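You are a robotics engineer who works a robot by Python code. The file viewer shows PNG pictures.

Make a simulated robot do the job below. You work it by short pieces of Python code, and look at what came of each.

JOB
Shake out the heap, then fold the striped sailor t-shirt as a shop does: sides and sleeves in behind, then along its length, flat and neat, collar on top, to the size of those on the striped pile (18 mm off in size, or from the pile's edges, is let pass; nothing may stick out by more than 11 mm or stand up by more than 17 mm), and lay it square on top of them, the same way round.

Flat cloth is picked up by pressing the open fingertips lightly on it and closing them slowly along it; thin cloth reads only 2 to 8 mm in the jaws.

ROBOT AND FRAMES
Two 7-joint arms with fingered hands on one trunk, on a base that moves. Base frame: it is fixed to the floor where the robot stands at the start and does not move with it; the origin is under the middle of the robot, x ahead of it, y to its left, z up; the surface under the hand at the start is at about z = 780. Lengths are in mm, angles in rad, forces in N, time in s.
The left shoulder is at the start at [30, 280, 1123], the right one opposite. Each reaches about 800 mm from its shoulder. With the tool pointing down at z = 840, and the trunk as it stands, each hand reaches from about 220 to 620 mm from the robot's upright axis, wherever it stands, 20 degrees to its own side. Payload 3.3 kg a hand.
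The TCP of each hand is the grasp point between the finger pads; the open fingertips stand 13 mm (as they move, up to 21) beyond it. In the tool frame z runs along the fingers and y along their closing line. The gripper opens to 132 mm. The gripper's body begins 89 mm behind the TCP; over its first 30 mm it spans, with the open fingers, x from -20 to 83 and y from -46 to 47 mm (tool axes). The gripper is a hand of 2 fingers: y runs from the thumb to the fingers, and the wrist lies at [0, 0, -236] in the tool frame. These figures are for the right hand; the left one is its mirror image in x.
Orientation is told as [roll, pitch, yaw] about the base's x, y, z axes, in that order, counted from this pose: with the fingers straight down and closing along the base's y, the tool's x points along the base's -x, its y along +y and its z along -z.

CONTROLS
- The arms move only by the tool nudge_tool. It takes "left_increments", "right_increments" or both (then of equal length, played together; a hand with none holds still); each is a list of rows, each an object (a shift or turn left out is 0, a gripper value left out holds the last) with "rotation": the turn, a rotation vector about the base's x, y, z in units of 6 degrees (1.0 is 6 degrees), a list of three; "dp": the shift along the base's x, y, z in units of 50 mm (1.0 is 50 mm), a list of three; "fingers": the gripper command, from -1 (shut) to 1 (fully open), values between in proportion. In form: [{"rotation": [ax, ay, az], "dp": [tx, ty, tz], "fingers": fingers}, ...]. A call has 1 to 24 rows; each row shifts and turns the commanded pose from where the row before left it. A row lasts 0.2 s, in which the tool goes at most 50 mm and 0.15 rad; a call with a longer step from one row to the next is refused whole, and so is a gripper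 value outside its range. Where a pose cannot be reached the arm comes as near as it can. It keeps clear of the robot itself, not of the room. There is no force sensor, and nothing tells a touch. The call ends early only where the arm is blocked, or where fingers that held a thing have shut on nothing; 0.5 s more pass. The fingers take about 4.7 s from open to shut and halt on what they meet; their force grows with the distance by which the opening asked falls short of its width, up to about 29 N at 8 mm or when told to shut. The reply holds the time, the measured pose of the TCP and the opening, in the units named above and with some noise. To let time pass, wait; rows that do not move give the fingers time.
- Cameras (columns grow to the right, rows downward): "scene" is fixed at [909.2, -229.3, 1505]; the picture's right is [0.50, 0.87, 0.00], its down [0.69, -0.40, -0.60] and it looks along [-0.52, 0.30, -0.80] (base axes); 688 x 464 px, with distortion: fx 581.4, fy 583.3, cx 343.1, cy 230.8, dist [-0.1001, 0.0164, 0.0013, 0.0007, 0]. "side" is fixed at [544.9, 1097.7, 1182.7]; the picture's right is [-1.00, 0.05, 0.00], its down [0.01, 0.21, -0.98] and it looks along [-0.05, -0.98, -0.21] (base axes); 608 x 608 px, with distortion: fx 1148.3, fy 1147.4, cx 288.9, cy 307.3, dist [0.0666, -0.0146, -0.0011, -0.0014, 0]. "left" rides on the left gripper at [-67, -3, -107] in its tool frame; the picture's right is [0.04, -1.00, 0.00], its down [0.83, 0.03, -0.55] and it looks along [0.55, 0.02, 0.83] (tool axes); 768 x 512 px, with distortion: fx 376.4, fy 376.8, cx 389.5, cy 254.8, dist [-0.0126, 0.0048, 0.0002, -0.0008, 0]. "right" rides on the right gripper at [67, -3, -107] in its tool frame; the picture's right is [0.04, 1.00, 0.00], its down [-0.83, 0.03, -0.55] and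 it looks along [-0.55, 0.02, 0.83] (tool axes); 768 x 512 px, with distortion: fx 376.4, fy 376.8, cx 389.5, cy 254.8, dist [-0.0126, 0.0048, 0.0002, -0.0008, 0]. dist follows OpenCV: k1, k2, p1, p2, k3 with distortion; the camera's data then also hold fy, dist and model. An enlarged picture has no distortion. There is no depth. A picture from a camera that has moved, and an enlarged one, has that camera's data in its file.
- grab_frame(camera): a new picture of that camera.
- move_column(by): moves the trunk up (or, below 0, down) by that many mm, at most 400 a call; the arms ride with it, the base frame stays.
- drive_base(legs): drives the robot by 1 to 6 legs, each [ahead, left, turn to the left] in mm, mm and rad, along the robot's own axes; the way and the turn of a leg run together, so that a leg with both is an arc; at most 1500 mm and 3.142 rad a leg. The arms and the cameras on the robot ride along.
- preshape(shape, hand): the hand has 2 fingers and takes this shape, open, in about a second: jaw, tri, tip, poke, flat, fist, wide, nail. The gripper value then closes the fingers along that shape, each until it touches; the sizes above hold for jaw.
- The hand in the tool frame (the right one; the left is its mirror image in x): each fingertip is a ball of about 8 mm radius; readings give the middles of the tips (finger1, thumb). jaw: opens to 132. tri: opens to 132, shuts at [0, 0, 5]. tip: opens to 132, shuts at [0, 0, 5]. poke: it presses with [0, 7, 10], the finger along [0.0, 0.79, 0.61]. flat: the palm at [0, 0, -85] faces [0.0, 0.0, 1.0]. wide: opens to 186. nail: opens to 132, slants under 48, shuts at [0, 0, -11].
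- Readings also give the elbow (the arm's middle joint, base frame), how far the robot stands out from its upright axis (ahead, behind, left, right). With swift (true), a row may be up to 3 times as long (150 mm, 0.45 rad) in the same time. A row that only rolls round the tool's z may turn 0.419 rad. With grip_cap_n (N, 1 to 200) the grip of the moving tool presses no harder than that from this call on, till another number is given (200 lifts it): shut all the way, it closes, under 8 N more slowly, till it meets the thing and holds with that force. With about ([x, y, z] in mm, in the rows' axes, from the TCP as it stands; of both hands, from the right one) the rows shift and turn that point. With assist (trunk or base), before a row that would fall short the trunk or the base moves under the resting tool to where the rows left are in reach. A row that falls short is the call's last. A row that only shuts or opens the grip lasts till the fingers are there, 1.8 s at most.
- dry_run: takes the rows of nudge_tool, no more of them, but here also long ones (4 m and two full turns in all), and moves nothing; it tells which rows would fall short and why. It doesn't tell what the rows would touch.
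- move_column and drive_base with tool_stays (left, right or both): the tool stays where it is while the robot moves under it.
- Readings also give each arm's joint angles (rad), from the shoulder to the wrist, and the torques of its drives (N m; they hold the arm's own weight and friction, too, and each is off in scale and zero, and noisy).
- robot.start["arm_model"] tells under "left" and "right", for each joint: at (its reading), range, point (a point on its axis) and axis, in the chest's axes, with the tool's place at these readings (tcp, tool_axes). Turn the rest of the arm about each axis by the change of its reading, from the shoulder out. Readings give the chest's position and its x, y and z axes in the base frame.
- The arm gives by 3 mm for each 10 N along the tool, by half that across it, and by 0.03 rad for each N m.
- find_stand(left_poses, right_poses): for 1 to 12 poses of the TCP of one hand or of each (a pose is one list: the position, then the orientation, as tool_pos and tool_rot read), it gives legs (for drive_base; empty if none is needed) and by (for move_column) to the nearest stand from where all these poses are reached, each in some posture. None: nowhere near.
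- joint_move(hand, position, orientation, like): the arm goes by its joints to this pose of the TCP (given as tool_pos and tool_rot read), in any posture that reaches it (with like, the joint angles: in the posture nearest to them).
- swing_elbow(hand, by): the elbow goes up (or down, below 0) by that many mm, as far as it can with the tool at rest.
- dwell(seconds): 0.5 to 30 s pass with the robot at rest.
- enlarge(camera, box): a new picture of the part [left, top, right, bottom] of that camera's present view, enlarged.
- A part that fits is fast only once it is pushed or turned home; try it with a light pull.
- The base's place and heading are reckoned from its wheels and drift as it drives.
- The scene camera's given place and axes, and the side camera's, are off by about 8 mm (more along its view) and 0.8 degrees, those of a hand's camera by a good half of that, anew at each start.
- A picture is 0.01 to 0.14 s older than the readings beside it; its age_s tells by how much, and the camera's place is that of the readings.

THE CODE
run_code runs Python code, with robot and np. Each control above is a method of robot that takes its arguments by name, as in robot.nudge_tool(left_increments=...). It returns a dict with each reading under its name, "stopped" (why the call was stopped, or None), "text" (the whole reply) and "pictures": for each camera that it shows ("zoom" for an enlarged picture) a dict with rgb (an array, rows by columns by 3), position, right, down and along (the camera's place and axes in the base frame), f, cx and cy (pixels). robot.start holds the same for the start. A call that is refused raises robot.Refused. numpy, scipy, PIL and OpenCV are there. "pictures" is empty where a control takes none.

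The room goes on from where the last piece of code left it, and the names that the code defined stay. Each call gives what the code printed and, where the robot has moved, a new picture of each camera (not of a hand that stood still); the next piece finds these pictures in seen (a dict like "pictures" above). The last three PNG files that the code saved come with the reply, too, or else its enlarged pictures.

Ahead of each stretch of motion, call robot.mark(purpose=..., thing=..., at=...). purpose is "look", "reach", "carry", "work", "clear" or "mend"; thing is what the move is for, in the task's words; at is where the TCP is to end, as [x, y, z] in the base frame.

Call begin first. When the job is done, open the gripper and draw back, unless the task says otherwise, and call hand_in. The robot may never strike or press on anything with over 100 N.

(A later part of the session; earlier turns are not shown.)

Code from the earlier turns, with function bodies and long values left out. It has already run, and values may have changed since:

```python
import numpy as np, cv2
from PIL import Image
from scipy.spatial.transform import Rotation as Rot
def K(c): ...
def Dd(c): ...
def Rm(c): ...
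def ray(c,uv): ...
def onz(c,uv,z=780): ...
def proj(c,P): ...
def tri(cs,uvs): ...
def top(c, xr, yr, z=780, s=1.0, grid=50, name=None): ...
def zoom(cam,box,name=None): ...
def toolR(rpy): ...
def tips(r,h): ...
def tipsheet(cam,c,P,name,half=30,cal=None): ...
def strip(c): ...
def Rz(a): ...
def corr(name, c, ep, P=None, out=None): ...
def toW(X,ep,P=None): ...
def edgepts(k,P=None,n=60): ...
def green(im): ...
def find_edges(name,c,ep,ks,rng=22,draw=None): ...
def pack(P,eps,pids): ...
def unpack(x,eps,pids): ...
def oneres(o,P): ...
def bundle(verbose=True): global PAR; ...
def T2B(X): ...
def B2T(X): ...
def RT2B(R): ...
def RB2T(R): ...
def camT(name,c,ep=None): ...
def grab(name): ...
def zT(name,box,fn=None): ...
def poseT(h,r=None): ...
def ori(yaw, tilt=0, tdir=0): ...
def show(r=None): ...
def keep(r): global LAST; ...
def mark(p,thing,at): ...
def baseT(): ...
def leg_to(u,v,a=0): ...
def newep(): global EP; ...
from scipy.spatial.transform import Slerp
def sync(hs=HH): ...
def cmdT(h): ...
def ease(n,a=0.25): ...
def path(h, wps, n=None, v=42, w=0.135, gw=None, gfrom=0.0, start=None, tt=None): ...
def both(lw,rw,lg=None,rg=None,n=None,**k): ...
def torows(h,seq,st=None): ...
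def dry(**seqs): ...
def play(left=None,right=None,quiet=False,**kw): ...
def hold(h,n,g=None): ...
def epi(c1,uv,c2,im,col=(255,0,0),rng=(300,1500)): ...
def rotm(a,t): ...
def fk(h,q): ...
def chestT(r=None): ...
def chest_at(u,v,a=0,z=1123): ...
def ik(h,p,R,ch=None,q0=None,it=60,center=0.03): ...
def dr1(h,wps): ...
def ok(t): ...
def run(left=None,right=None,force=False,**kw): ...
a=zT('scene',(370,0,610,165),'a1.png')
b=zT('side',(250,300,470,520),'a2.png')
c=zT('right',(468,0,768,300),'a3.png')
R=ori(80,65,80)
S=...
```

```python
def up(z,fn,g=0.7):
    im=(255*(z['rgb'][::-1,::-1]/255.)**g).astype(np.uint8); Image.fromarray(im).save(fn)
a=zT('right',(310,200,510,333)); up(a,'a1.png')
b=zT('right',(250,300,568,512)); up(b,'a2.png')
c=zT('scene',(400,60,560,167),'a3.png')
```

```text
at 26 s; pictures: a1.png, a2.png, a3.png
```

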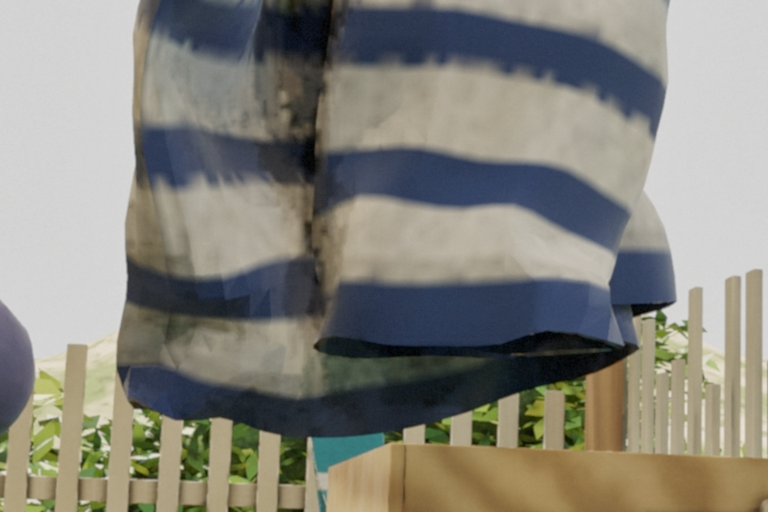

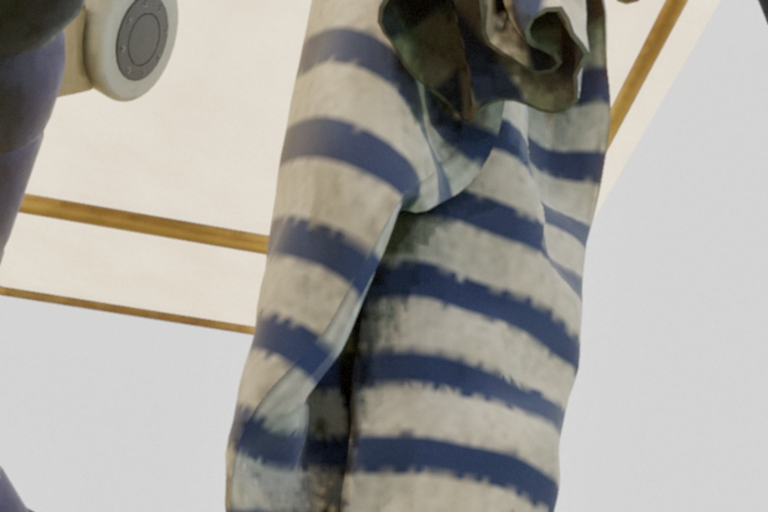

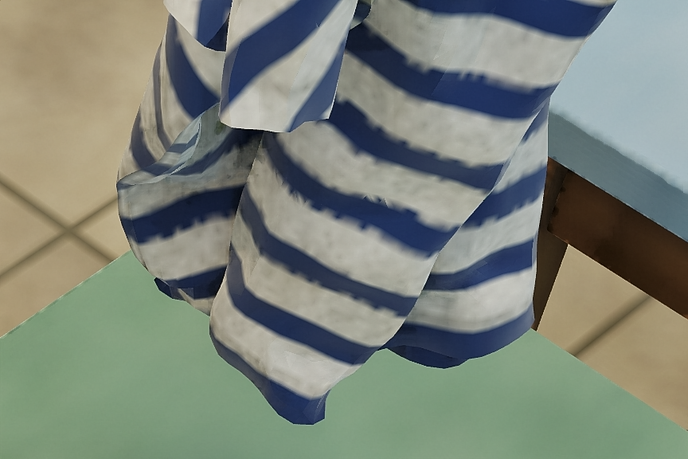

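```python
a=zT('right',(380,205,508,290)); 
b=zT('side',(345,400,447,502)); 
c=zT('scene',(400,85,515,162))
ia=(255*(a['rgb']/255.)**0.6).astype(np.uint8); ib=b['rgb'].copy(); ic=c['rgb'].copy()
for uv,col in [((585,172),(255,0,0)),((283,206),(0,255,0))]:
    cv2.circle(ia,uv,4,col,1); epi(a,uv,b,ib,col,(150,450)); epi(a,uv,c,ic,col,(150,450))
Image.fromarray(ia).save('a1.png');Image.fromarray(ib).save('a2.png');Image.fromarray(ic).save('a3.png')
```

```text
at 26 s; pictures: a1.png, a2.png, a3.png
```

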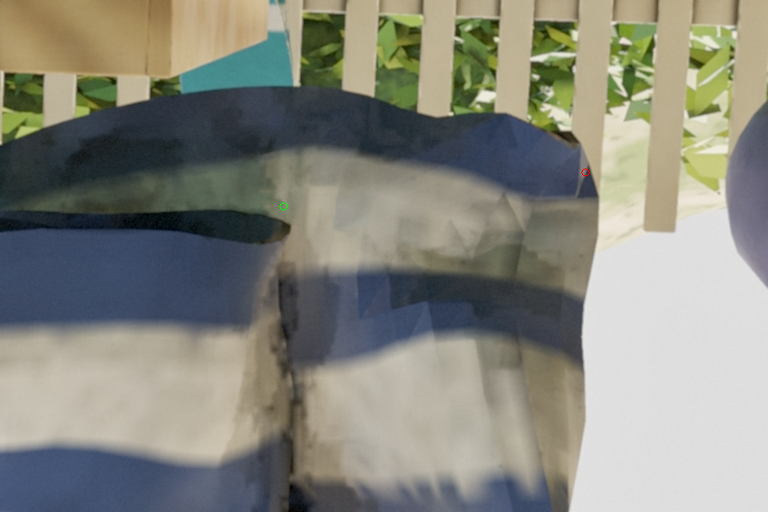

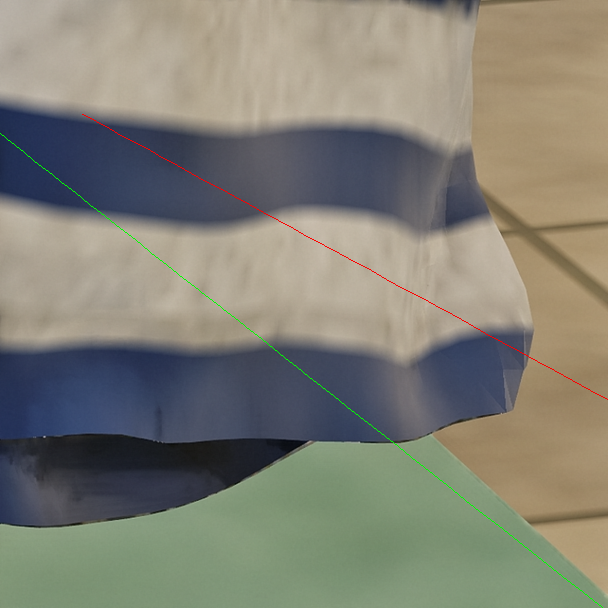

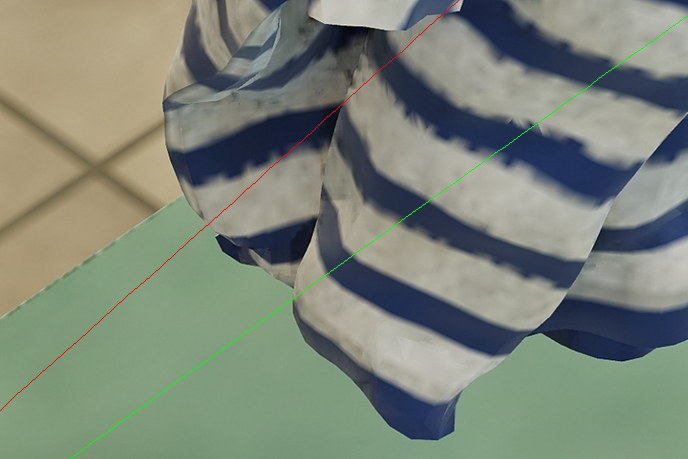

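```python
print('corner',tri([a,b,c],[(585,172),(525,355),(212,228)]))
print('bottom',tri([a,b,c],[(572,133),(512,411),(222,248)]))
print('bottom2',tri([a,c],[(505,114),(242,264)]))
print('half2',tri([a,c],[(290,228),(296,312)]))
print('2nd stripe edge',tri([a,b,c],[(582,330),(478,180),(170,160)]))
print('low back',tri([a,b],[(300,86),(60,526)]), tri([a,b],[(440,116),(310,442)]))
```

```text
corner (array([434.13523481, 137.194183  , 870.82656465]), [1.4856613452748269, 1.801659003320039, 1.794311000706464])
bottom (array([436.59631817, 139.3110501 , 864.87930104]), [2.635725868991128, 2.018798023307438, 2.4963792129686375])
bottom2 (array([445.87361115, 136.76200092, 864.92206253]), [0.9357393926383517, 0.935739392638411])
half2 (array([473.01387006, 123.21233457, 878.37170784]), [2.7988829183121355, 2.7988829183122363])
2nd stripe edge (array([431.93523658, 124.34192128, 892.20569611]), [3.317136855765408, 2.7155349058895566, 5.967908943276419])
low back (array([480.34075442, 118.89333722, 853.69490923]), [13.328507805285831, 13.328507805285808]) (array([456.34891121, 129.60409408, 861.86393109]), [4.870449237361347, 4.870449237361642])
at 26 s; pictures: none, as the robot has not moved
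```

```python
pL,RL=cmdT('left')
S=path('left',[((540,105,1345),Rz(np.radians(35))@RL)],v=15,w=0.07)
Sr=path('right',[((476,-22,872),ori(80,63,80))],n=len(S),gw=48)
print(len(S))
r=run(left=S,right=Sr)
```

```text
11
t 29.1 stopped None base [129.3, 14.2, 0.216] chestT [ 137.  -17. 1164.]
  left [ 539.1  105.2 1345.3] rpy [-33.7  46.5 110.3] w 8.9 [[0.2, 19.9, 3.4], [0.1, 3.0, 3.4]] q [2.779, 0.529, -1.569, 1.712, -1.3, 0.372, 0.518] elb [ 259.  385. 1409.]
  right [475.  -21.9 872.7] rpy [  0.4 -63.1  79.8] w 47.4 [[0.0, 32.3, 4.0], [0.0, -32.2, 5.0]] q [1.464, 0.667, -2.105, 2.026, 0.051, -0.065, -0.374] elb [ 389. -460. 1115.]
  err left [-0.9  0.2  0.3]
  err right [-1.   0.1  0.7]
at 29 s; pictures: scene, right, left, side
```

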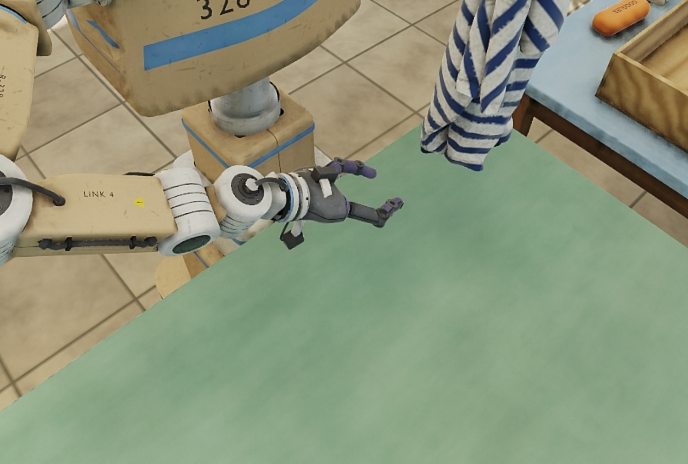

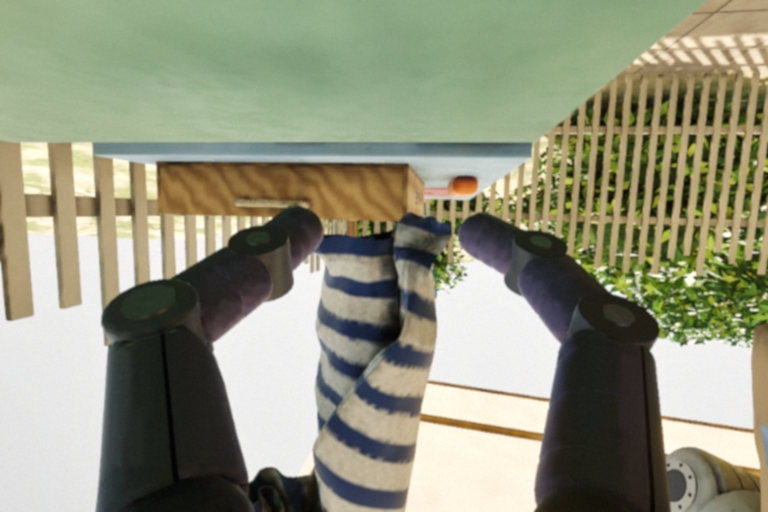

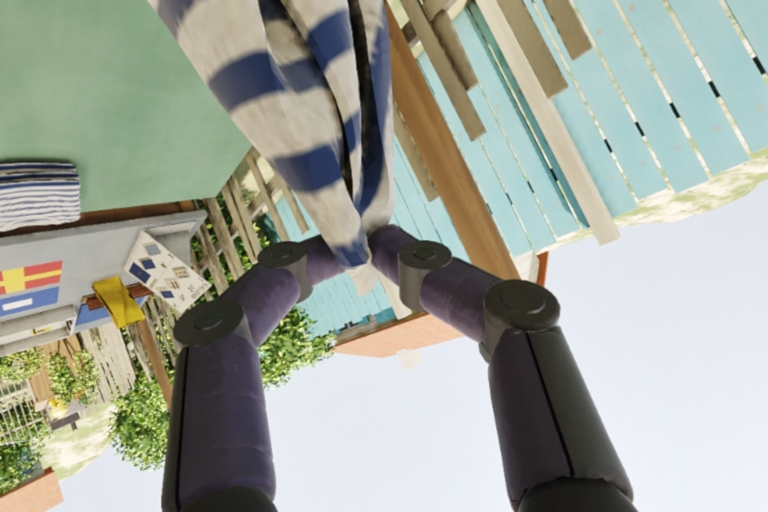

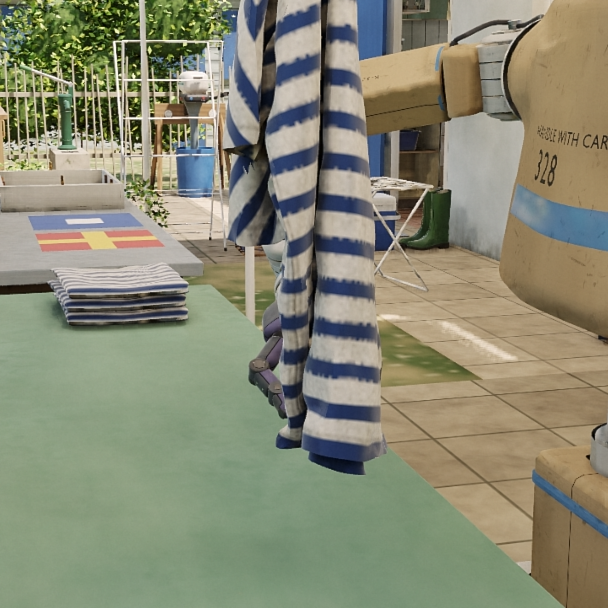

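```python
PILE_L=zT('left',(0,150,128,235)); Image.fromarray(PILE_L['rgb'][::-1,::-1]).save('a3.png')
a=zT('right',(345,195,473,280)); 
b=zT('side',(300,390,402,492)); 
c=zT('scene',(400,100,515,177))
ia=(255*(a['rgb']/255.)**0.6).astype(np.uint8)
Image.fromarray(ia).save('a1.png');Image.fromarray(np.hstack([b['rgb'],np.pad(c['rgb'],((0,608-c['rgb'].shape[0]),(0,0),(0,0)))])).save('a2.png')
```

```text
at 29 s; pictures: a3.png, a1.png, a2.png
```

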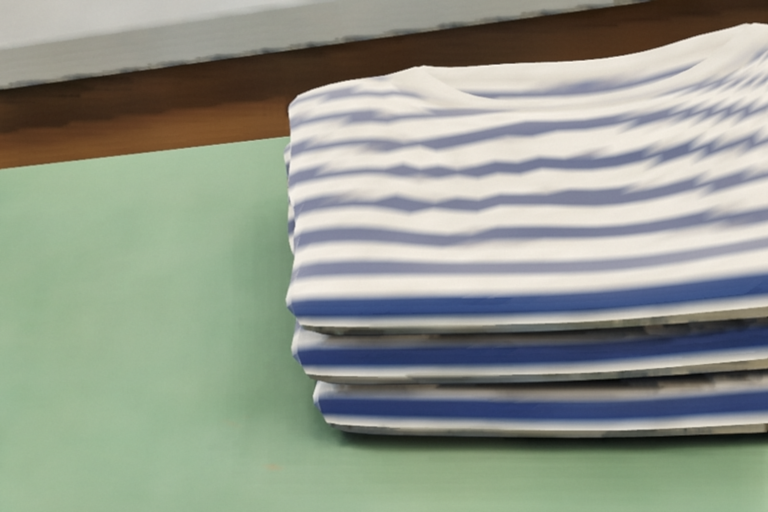

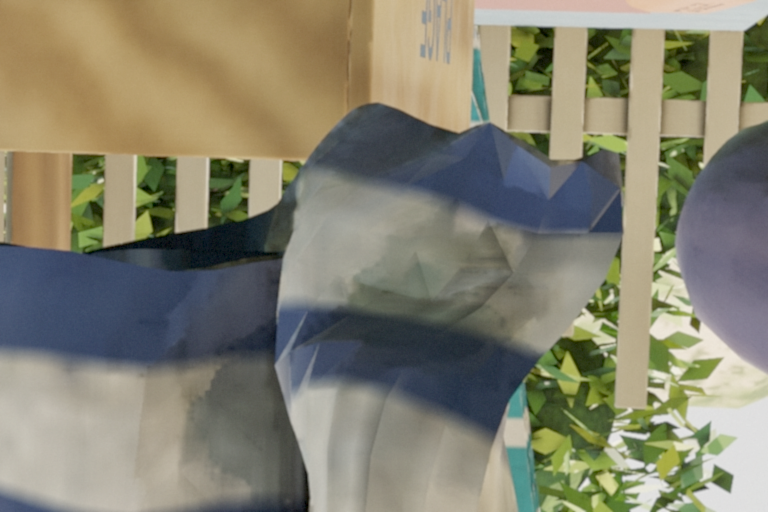

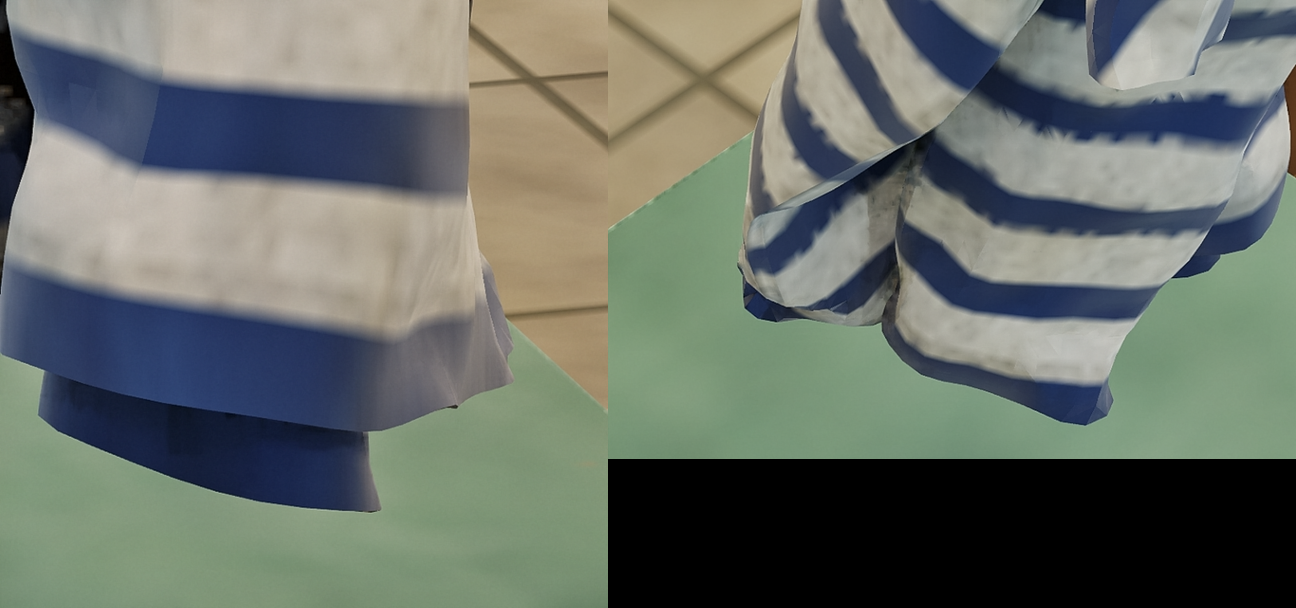

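```python
print(tri([a,c],[(490,125),(165,321)]))
print(tri([a,b,c],[(614,152),(512,382),(137,305)]))
print('2nd stripe',tri([a,c],[(278,360),(190,300)]), tri([a,c],[(520,390),(142,255)]))
print('half2',tri([a,c],[(280,258),(276,325)]))
print(poseT('right')[0],poseT('right')[1][:,2])
d=ray(a,[(280,360),(375,105),(620,200),(500,400)])
for v in (75,90): print(a['position']+d*((v-a['position'][1])/d[:,1])[:,None])
```

```text
(array([468.57997357,  83.06732894, 864.38088531]), [0.49279341641401486, 0.4927934164140877])
(array([455.70985513,  86.7278892 , 862.29432726]), [4.660359551402993, 3.4588718348070078, 3.6095647892549567])
2nd stripe (array([485.27861861,  71.80409375, 889.40697803]), [2.318980240529629, 2.3189802405297644]) (array([464.00381785,  74.94317597, 890.11044421]), [0.4070207683797614, 0.4070207683799293])
half2 (array([493.0799176 ,  93.34812256, 878.09278594]), [2.9606770076297804, 2.96067700762973])
[475.0136764  -21.91315893 872.7       ] [ 0.15043561  0.87888431 -0.4526936 ]
[[487.5211403   75.         888.54557939]
 [478.99957422  75.         863.03012484]
 [454.89905227  75.         871.36664381]
 [465.56027554  75.         891.41050772]]
[[489.68090644  90.         890.25218534]
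 [480.58085771  90.         863.00462571]
 [454.84428275  90.         871.9070655 ]
 [466.22923833  90.         893.31159802]]
at 29 s; pictures: none, as the robot has not moved
```

```python
R=ori(84,63,84)
S=path('right',[((464,40,880),R),((469,94,881),R)],v=22)
S+=[(S[-1][0],R,None)]
r=run(right=S)
a=grab('right'); Image.fromarray((255*(a['rgb']/255.)**0.6).astype(np.uint8)).save('a1.png')
c=zT('scene',(380,100,515,190),'a2.png')
```

```text
t 31.3 stopped None base [129.3, 14.2, 0.216] chestT [ 137.  -16. 1164.]
  left [ 539.4  106.2 1344.8] rpy [-33.7  46.5 110.1] w 8.9 [[0.2, 19.9, 3.4], [0.1, 3.0, 3.4]] q [2.777, 0.531, -1.567, 1.714, -1.3, 0.372, 0.518] elb [ 259.  385. 1409.]
  right [468.1  95.  882.3] rpy [  0.4 -63.   83.6] w 47.4 [[0.0, 32.3, 4.0], [0.0, -32.2, 5.0]] q [1.443, 0.297, -1.995, 1.84, -0.028, -0.164, -0.223] elb [ 431. -360. 1106.]
  err right [-0.9  1.   1.3]
at 32 s; pictures: scene, right, side, a1.png, a2.png
```

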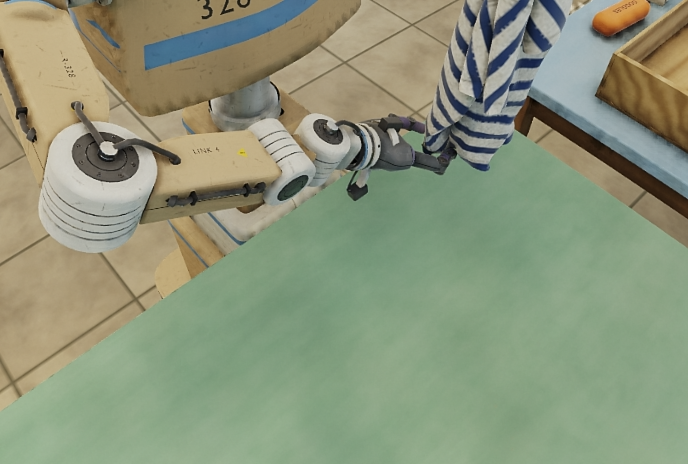

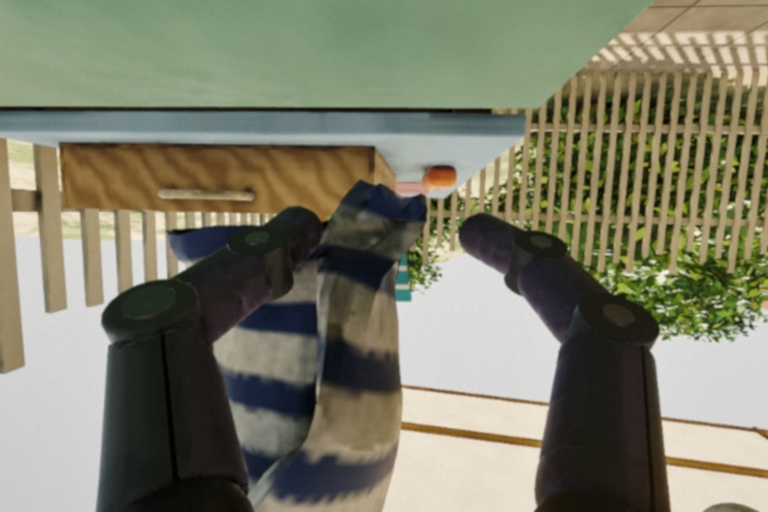

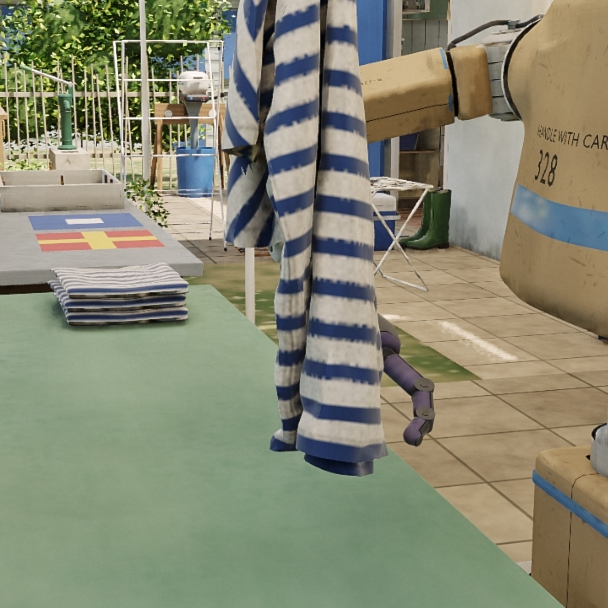

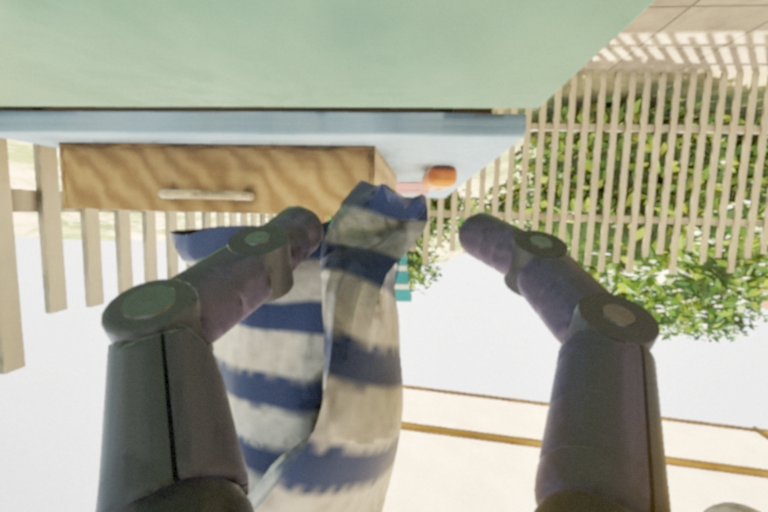

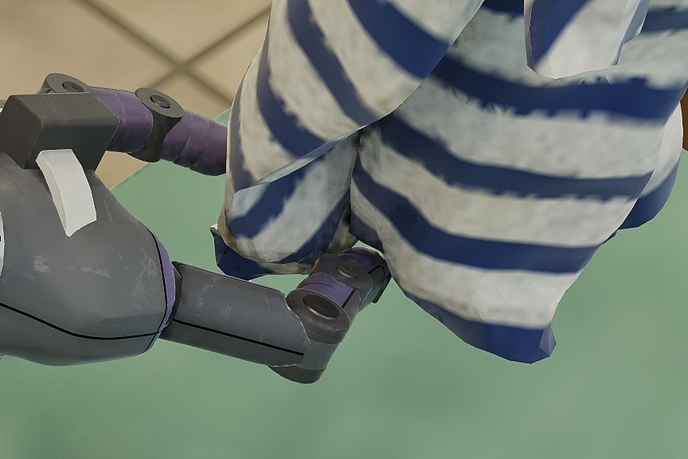

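```python
r=play(right=hold('right',1,0))
a=zT('right',(260,140,520,313)); Image.fromarray((255*(a['rgb']/255.)**0.6).astype(np.uint8)).save('a1.png')
```

```text
t 34.8 stopped None base [129.3, 14.2, 0.216] chestT [ 137.  -16. 1164.]
  left [ 539.4  106.3 1344.8] rpy [-33.7  46.5 110.1] w 8.9 [[0.2, 19.9, 3.4], [0.1, 3.0, 3.4]] q [2.777, 0.531, -1.567, 1.714, -1.3, 0.372, 0.518] elb [ 259.  385. 1409.]
  right [467.7  94.7 882.1] rpy [  0.4 -63.   83.6] w 0.0 [[-0.8, 9.3, 7.7], [0.3, -7.0, 5.4]] q [1.442, 0.297, -1.995, 1.841, -0.026, -0.164, -0.225] elb [ 431. -360. 1106.]
  err right [-1.3  0.7  1.1]
at 35 s; pictures: scene, right, side, a1.png
```

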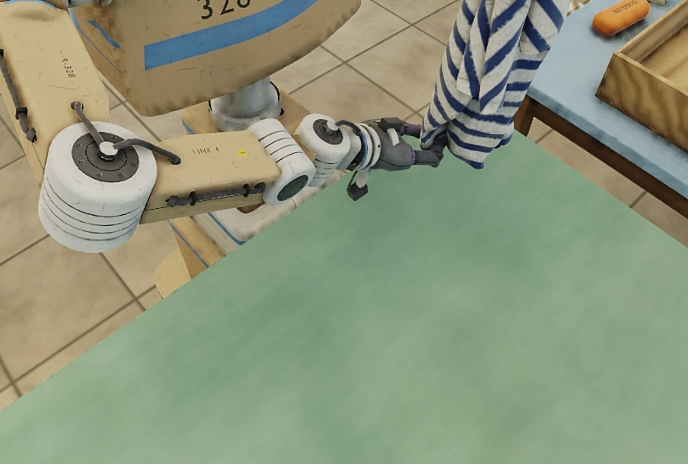

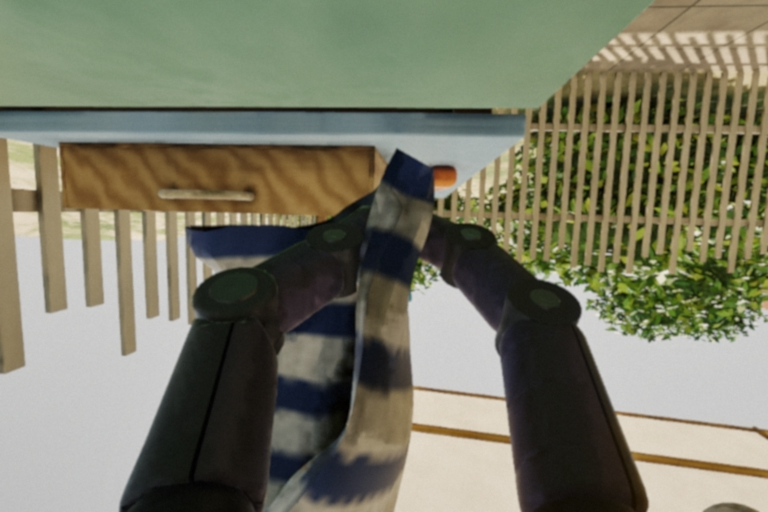

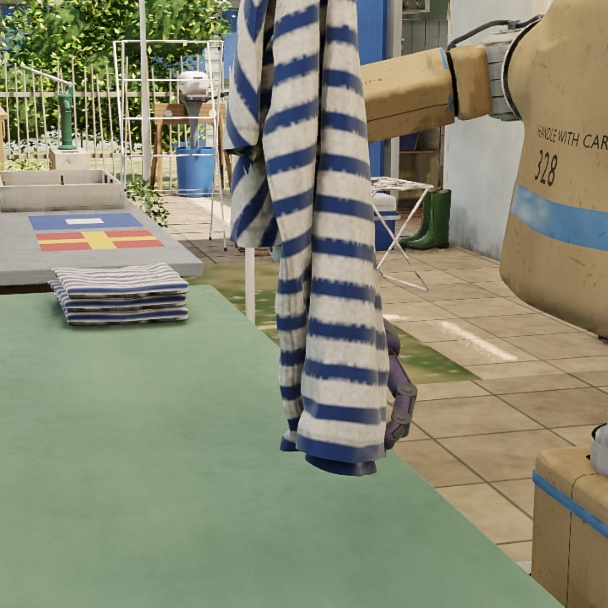

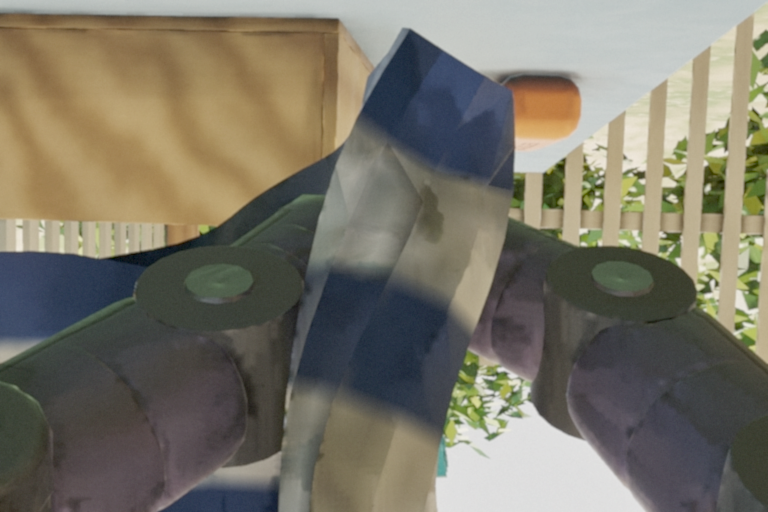

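```python
RL=cmdT('left')[1]
S=both([((530,200,1300),ori(110,50,-45)),((520,235,1200),ori(90,45,-60))],[((490,-90,985),ori(88,45,70)),((510,-200,1180),ori(90,35,30))],v=30)
print([round(np.linalg.norm(a[0]-b[0])) for a,b in zip(S['left'],S['right'])])
mark('work','shake out the t-shirt',[510,-200,1180])
r=run(**S)
```

```text
[467, 462, 456, 449, 443, 438, 435, 432, 430, 427, 424, 423, 423, 424, 427, 431, 434, 436]
t 39.5 stopped None base [129.3, 14.2, 0.216] chestT [ 136.  -16. 1165.]
  left [ 519.5  234.8 1200.1] rpy [-26.3  37.8  81. ] w 8.9 [[0.2, 19.9, 3.4], [0.1, 3.0, 3.4]] q [2.546, 1.093, -1.724, 1.859, -1.21, 0.719, -0.396] elb [ 254.  508. 1291.]
  right [ 508.8 -198.5 1180.9] rpy [-31.2 -16.7  94.8] w 0.0 [[-0.8, 9.3, 7.7], [0.3, -7.0, 5.4]] q [2.726, 0.716, -1.82, 2.103, -1.143, 0.482, 0.005] elb [ 259. -468. 1376.]
  err left [-0.5 -0.2  0.1]
  err right [-1.2  1.5  0.9]
at 40 s; pictures: scene, right, left, side
```

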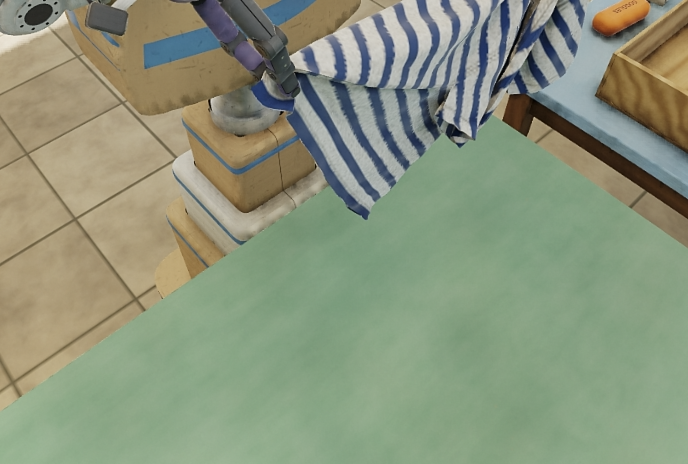

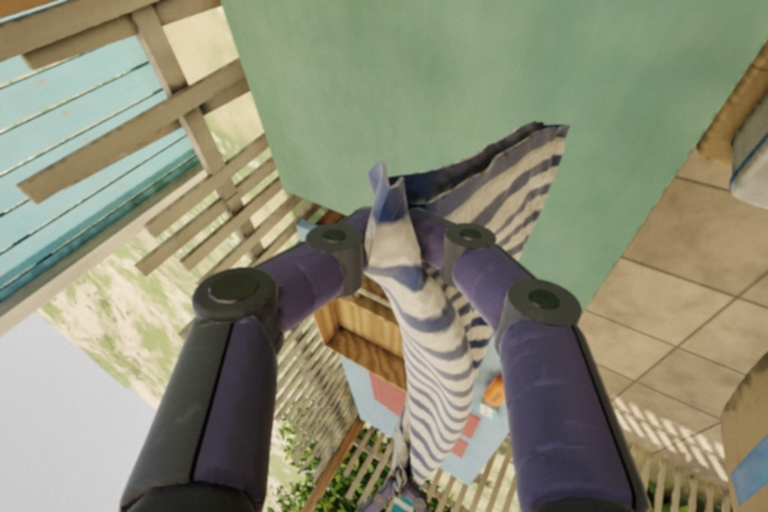

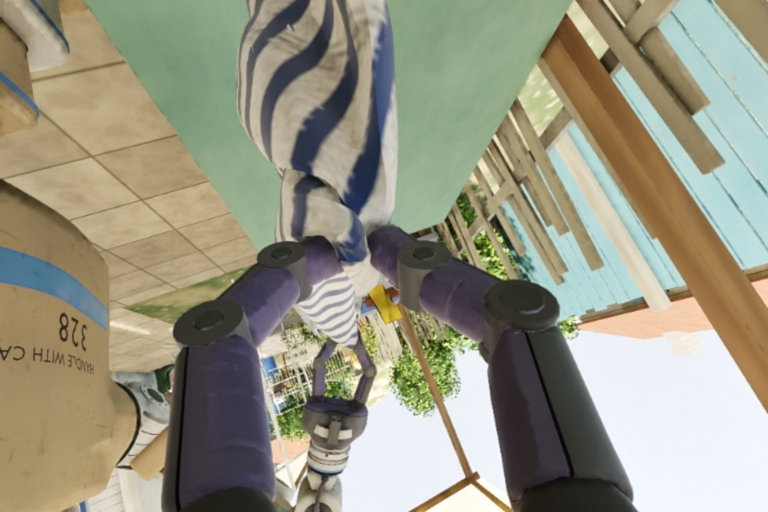

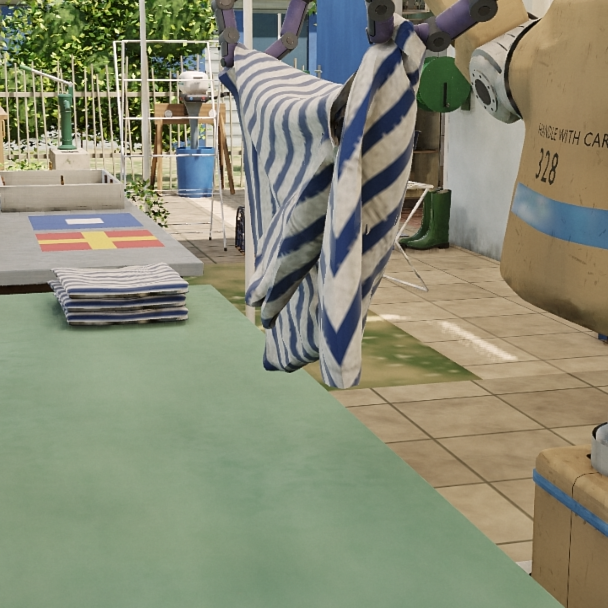

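```python
scT=grab('scene'); rT=grab('right'); sdT=grab('side')
X,e=tri([scT,rT],[(365,219),(567,127)]); print(X,e,np.linalg.norm(X-poseT('right')[0]))
a=zT('scene',(240,0,600,240),'a1.png'); b=zT('side',(200,0,460,400),'a2.png'); c=zT('scene',(410,0,610,150),'a3.png')
```

```text
[489.30512029 -65.81383746 851.7549918 ] [0.6505572765321305, 0.6505572765322205] 355.41330154515293
at 44 s; pictures: a1.png, a2.png, a3.png
```

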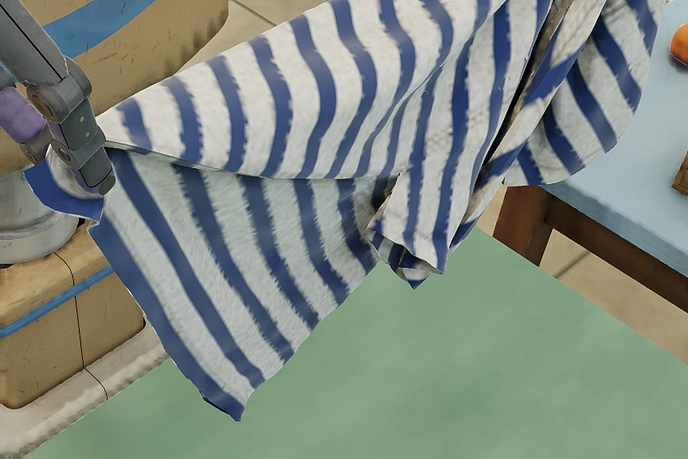

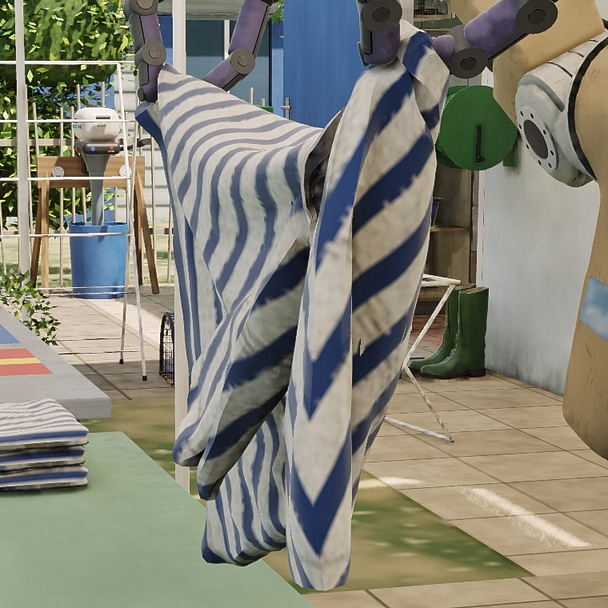

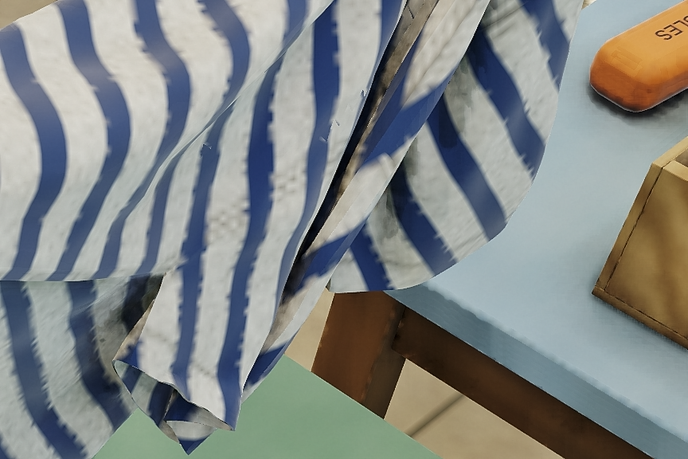

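```python
S=both([((522,200,1060),ori(92,55,-75)),((525,105,975),ori(95,62,-85))],[((520,-180,1290),ori(90,48,28)),((530,-115,1350),ori(90,55,28))],v=32)
print([round(np.linalg.norm(a[0]-b[0])) for a,b in zip(S['left'],S['right'])])
mark('work','shake out the t-shirt',[530,-115,1350])
r=run(**S)
```

```text
[435, 434, 434, 435, 439, 445, 446, 443, 438, 436, 435]
t 46.8 stopped None base [129.3, 14.2, 0.216] chestT [ 137.  -16. 1164.]
  left [523.8 104.7 975.2] rpy [ 0.3 62.1 95.4] w 8.5 [[-0.1, 21.2, 2.5], [0.2, 2.6, 2.2]] q [1.71, 1.03, -1.89, 1.958, -0.342, 0.466, -0.319] elb [ 329.  498. 1173.]
  right [ 529.1 -113.8 1351. ] rpy [-51.7 -22.9 101.2] w 0.0 [[-0.8, 9.3, 7.7], [0.3, -7.0, 5.4]] q [2.836, 0.463, -1.635, 1.696, -1.204, 0.412, -0.016] elb [ 244. -403. 1421.]
  err left [-1.2 -0.3  0.2]
  err right [-0.9  1.2  1. ]
at 47 s; pictures: scene, right, left, side
```

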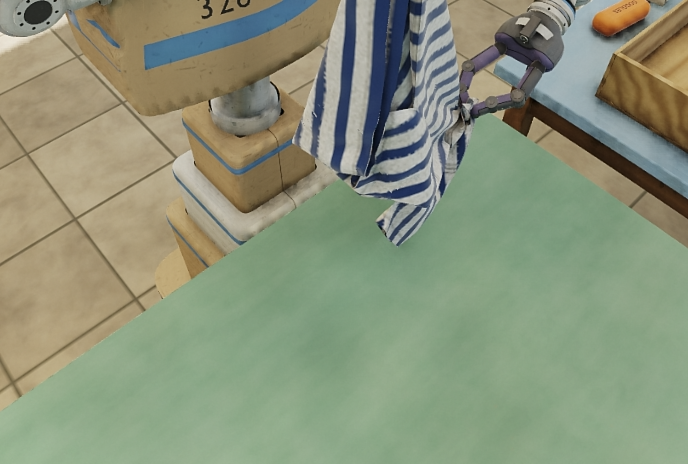

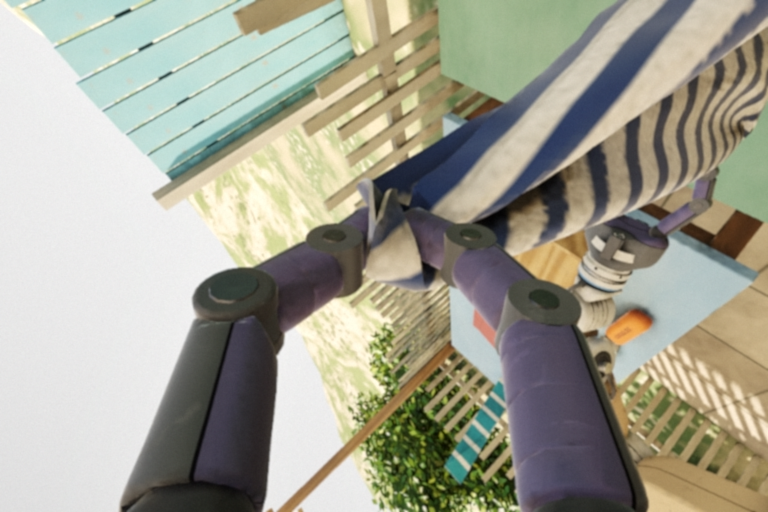

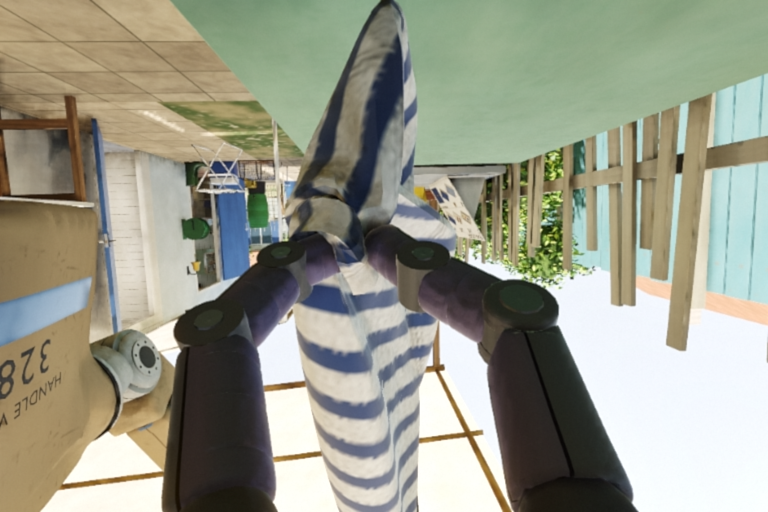

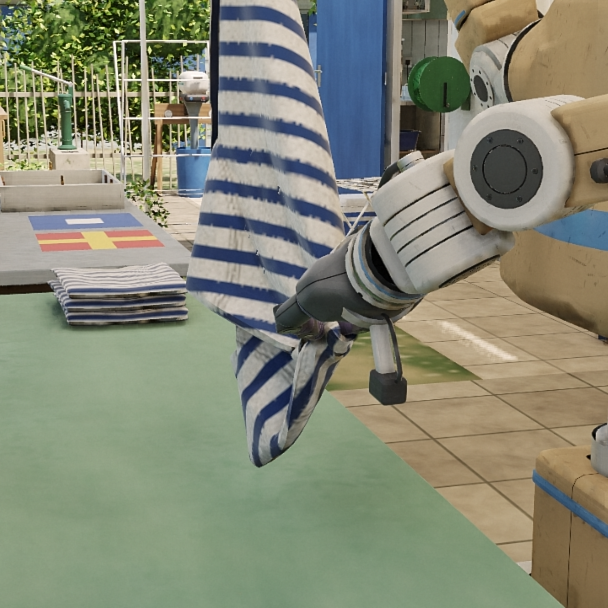

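```python
mark('clear','collar of the t-shirt',[530,140,950])
S=hold('left',4,50)+path('left',[((532,140,950),ori(95,66,-85))],v=15)
r=run(left=S)
```

```text
t 49.4 stopped None base [129.3, 14.2, 0.216] chestT [ 137.  -16. 1164.]
  left [530.5 139.9 950.2] rpy [ 0.5 66.1 95.4] w 50.7 [[0.4, 33.1, 4.6], [-0.1, -34.6, 5.7]] q [1.606, 1.087, -1.916, 1.845, -0.262, 0.611, -0.447] elb [ 316.  508. 1155.]
  right [ 529.4 -113.1 1350.7] rpy [-51.6 -22.8 101. ] w 0.0 [[-0.8, 9.3, 7.7], [0.3, -7.0, 5.4]] q [2.836, 0.461, -1.635, 1.693, -1.206, 0.415, -0.017] elb [ 244. -402. 1421.]
  err left [-1.5 -0.1  0.2]
at 49 s; pictures: scene, left, side
```

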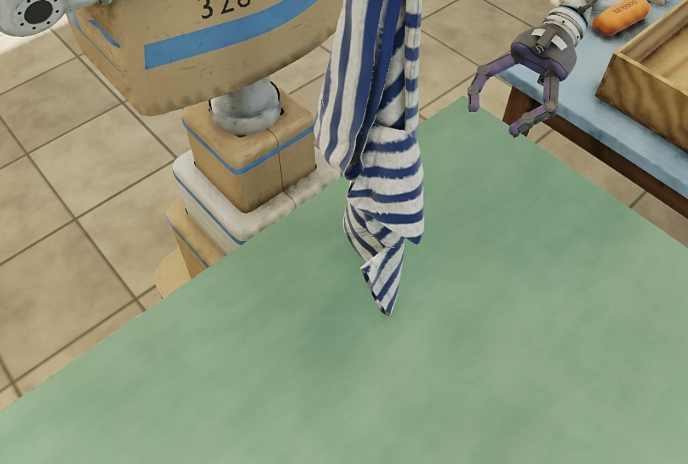

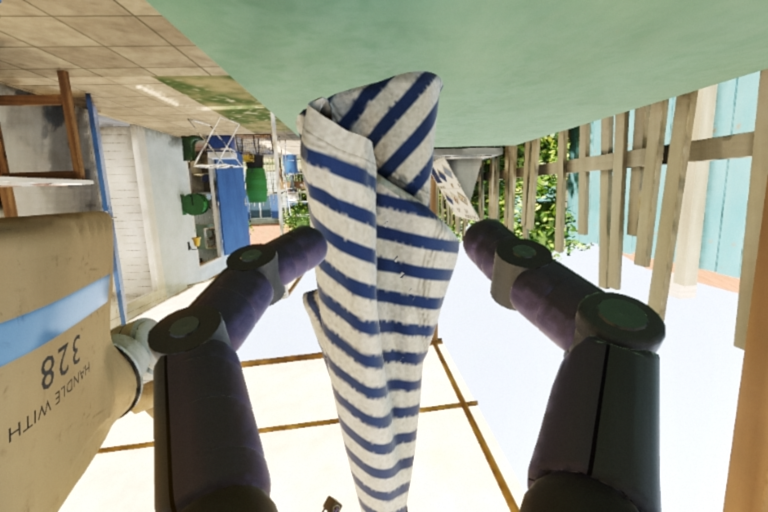

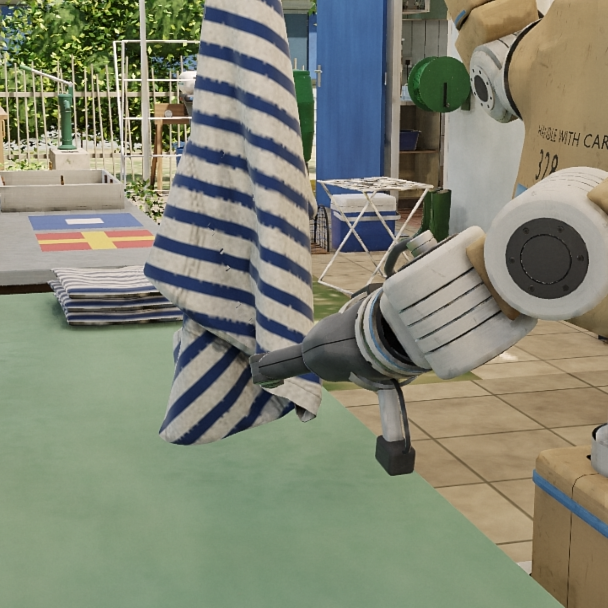

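```python
a=zT('scene',(290,90,500,330),'a1.png'); b=zT('left',(270,50,520,350)); up(b,'a2.png',0.9); c=zT('side',(120,200,370,460),'a3.png')
```

```text
at 54 s; pictures: a1.png, a2.png, a3.png
```

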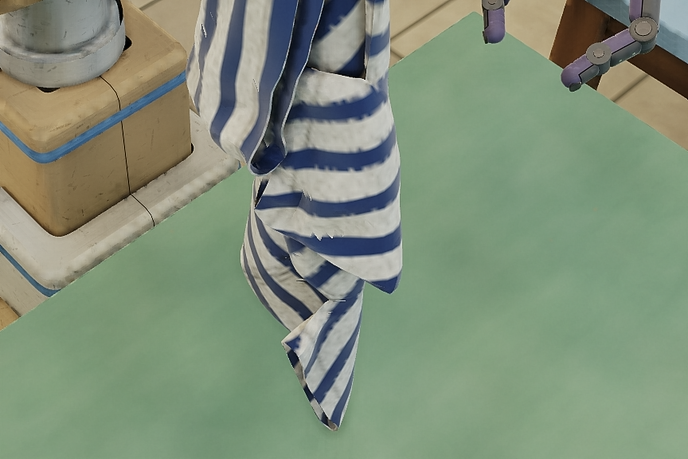

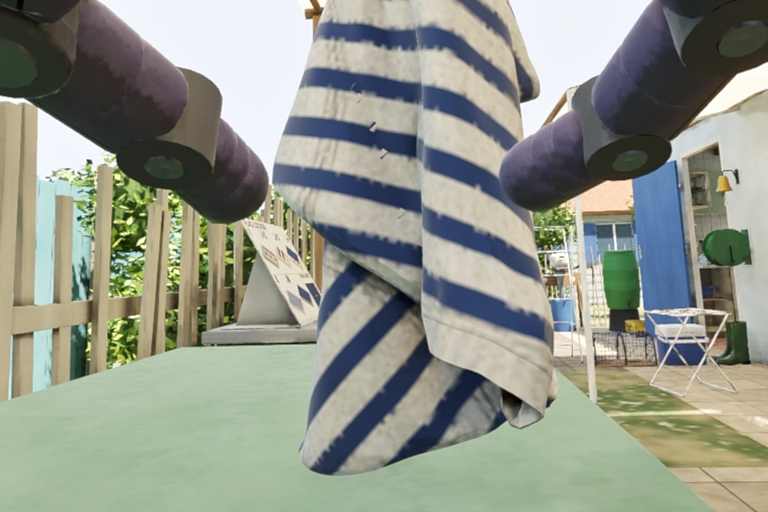

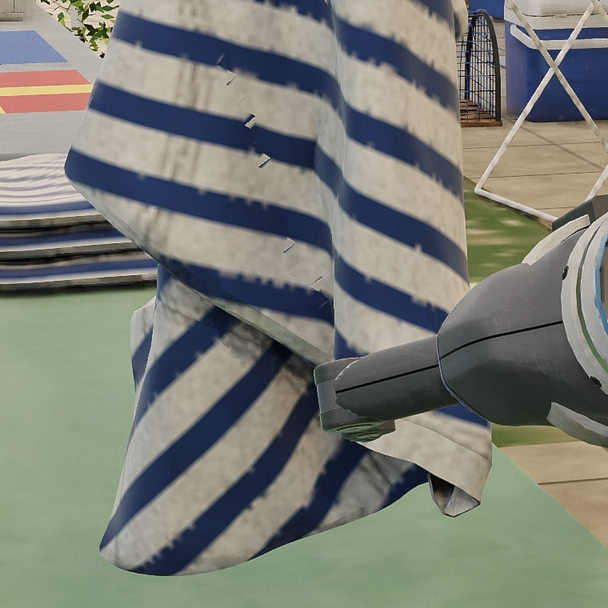

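```python
H,W=b['rgb'].shape[:2]
def fl(uv): return (W-1-uv[0],H-1-uv[1])
print('shoulder',tri([a,b,c],[(392,292),fl((275,182)),(66,170)]))
print('crease up',tri([b,c],[fl((303,78)),(118,22)]))
print('neck side',tri([b,c],[fl((430,345)),(335,375)]),'neck low',tri([b,c],[fl((522,428)),(452,515)]))
print('T1 at shoulder',tri([b,c],[fl((335,235)),(160,262)]))
pR,RR_=cmdT('right')
for ang in (50,70):
    S=path('right',[((520,-90,1352),Rz(np.radians(ang))@RR_)],v=15,w=0.09); print(len(S),dry(right=S)[:300])
```

```text
shoulder (array([ 620.88738034, -114.78297016,  984.15279176]), [1.9120994055045926, 3.47084831869482, 1.759618650469535])
crease up (array([ 599.88126476, -106.82697473, 1045.43841419]), [2.6873335746908307, 2.687333574690803])
neck side (array([522.48797777, -84.86435707, 894.46858537]), [6.397833747900795, 6.397833747900697]) neck low (array([488.14716289, -19.05233728, 860.23641094]), [1.6213375292416186, 1.6213375292417904])
T1 at shoulder (array([ 583.0045521 , -112.95969472,  947.68048248]), [3.949861797923632, 3.949861797923336])
12 every row is in reach
right fingertips at the last pose, as now bent (base frame): [[523.0, 29.0, 1343.0], [530.0, 37.0, 1355.0]]
17 every row is in reach
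right fingertips at the last pose, as now bent (base frame): [[522.0, 28.0, 1342.0], [527.0, 37.0, 1354.0]]
at 58 s; pictures: scene, side
```

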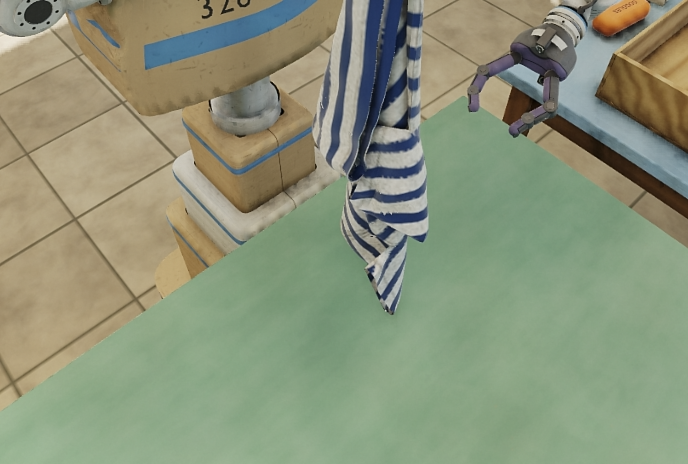

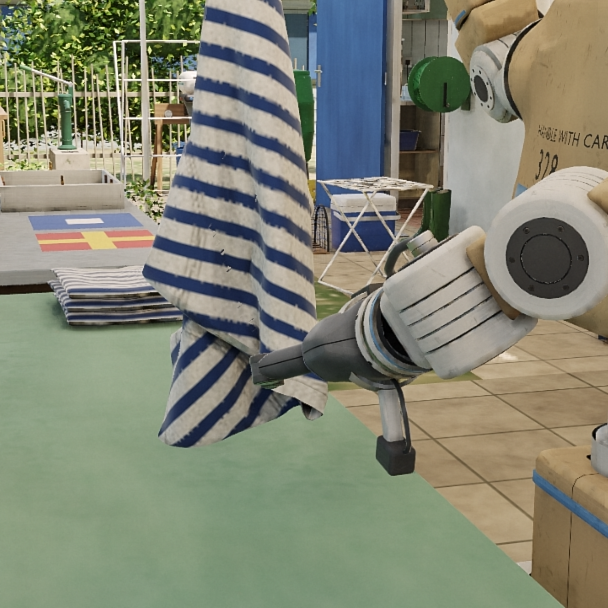

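```python
Rn=Rz(np.radians(65))@RR_@Rz(np.radians(-40))
S=path('right',[((525,-85,1352),Rn)],v=15,w=0.11)
Sl=path('left',[((535,120,985),ori(92,66,-88))],n=len(S))
mark('reach','shoulder of the t-shirt',[535,0,995])
r=run(right=S,left=Sl)
```

```text
t 62.4 stopped None base [129.3, 14.2, 0.216] chestT [ 138.  -16. 1164.]
  left [533.7 119.8 985.2] rpy [-0.2 66.2 92. ] w 50.7 [[0.4, 33.1, 4.6], [-0.1, -34.6, 5.7]] q [1.705, 1.035, -1.915, 1.85, -0.284, 0.637, -0.37] elb [ 328.  499. 1172.]
  right [ 524.   -84.2 1352.8] rpy [ -54.1    9.6 -170.1] w 0.0 [[-0.8, 9.3, 7.7], [0.3, -7.0, 5.4]] q [2.545, 0.412, -1.864, 1.073, -0.667, 1.354, -1.67] elb [ 321. -390. 1384.]
  err left [-1.3 -0.2  0.2]
  err right [-1.   0.8  0.8]
at 62 s; pictures: scene, right, left, side
```

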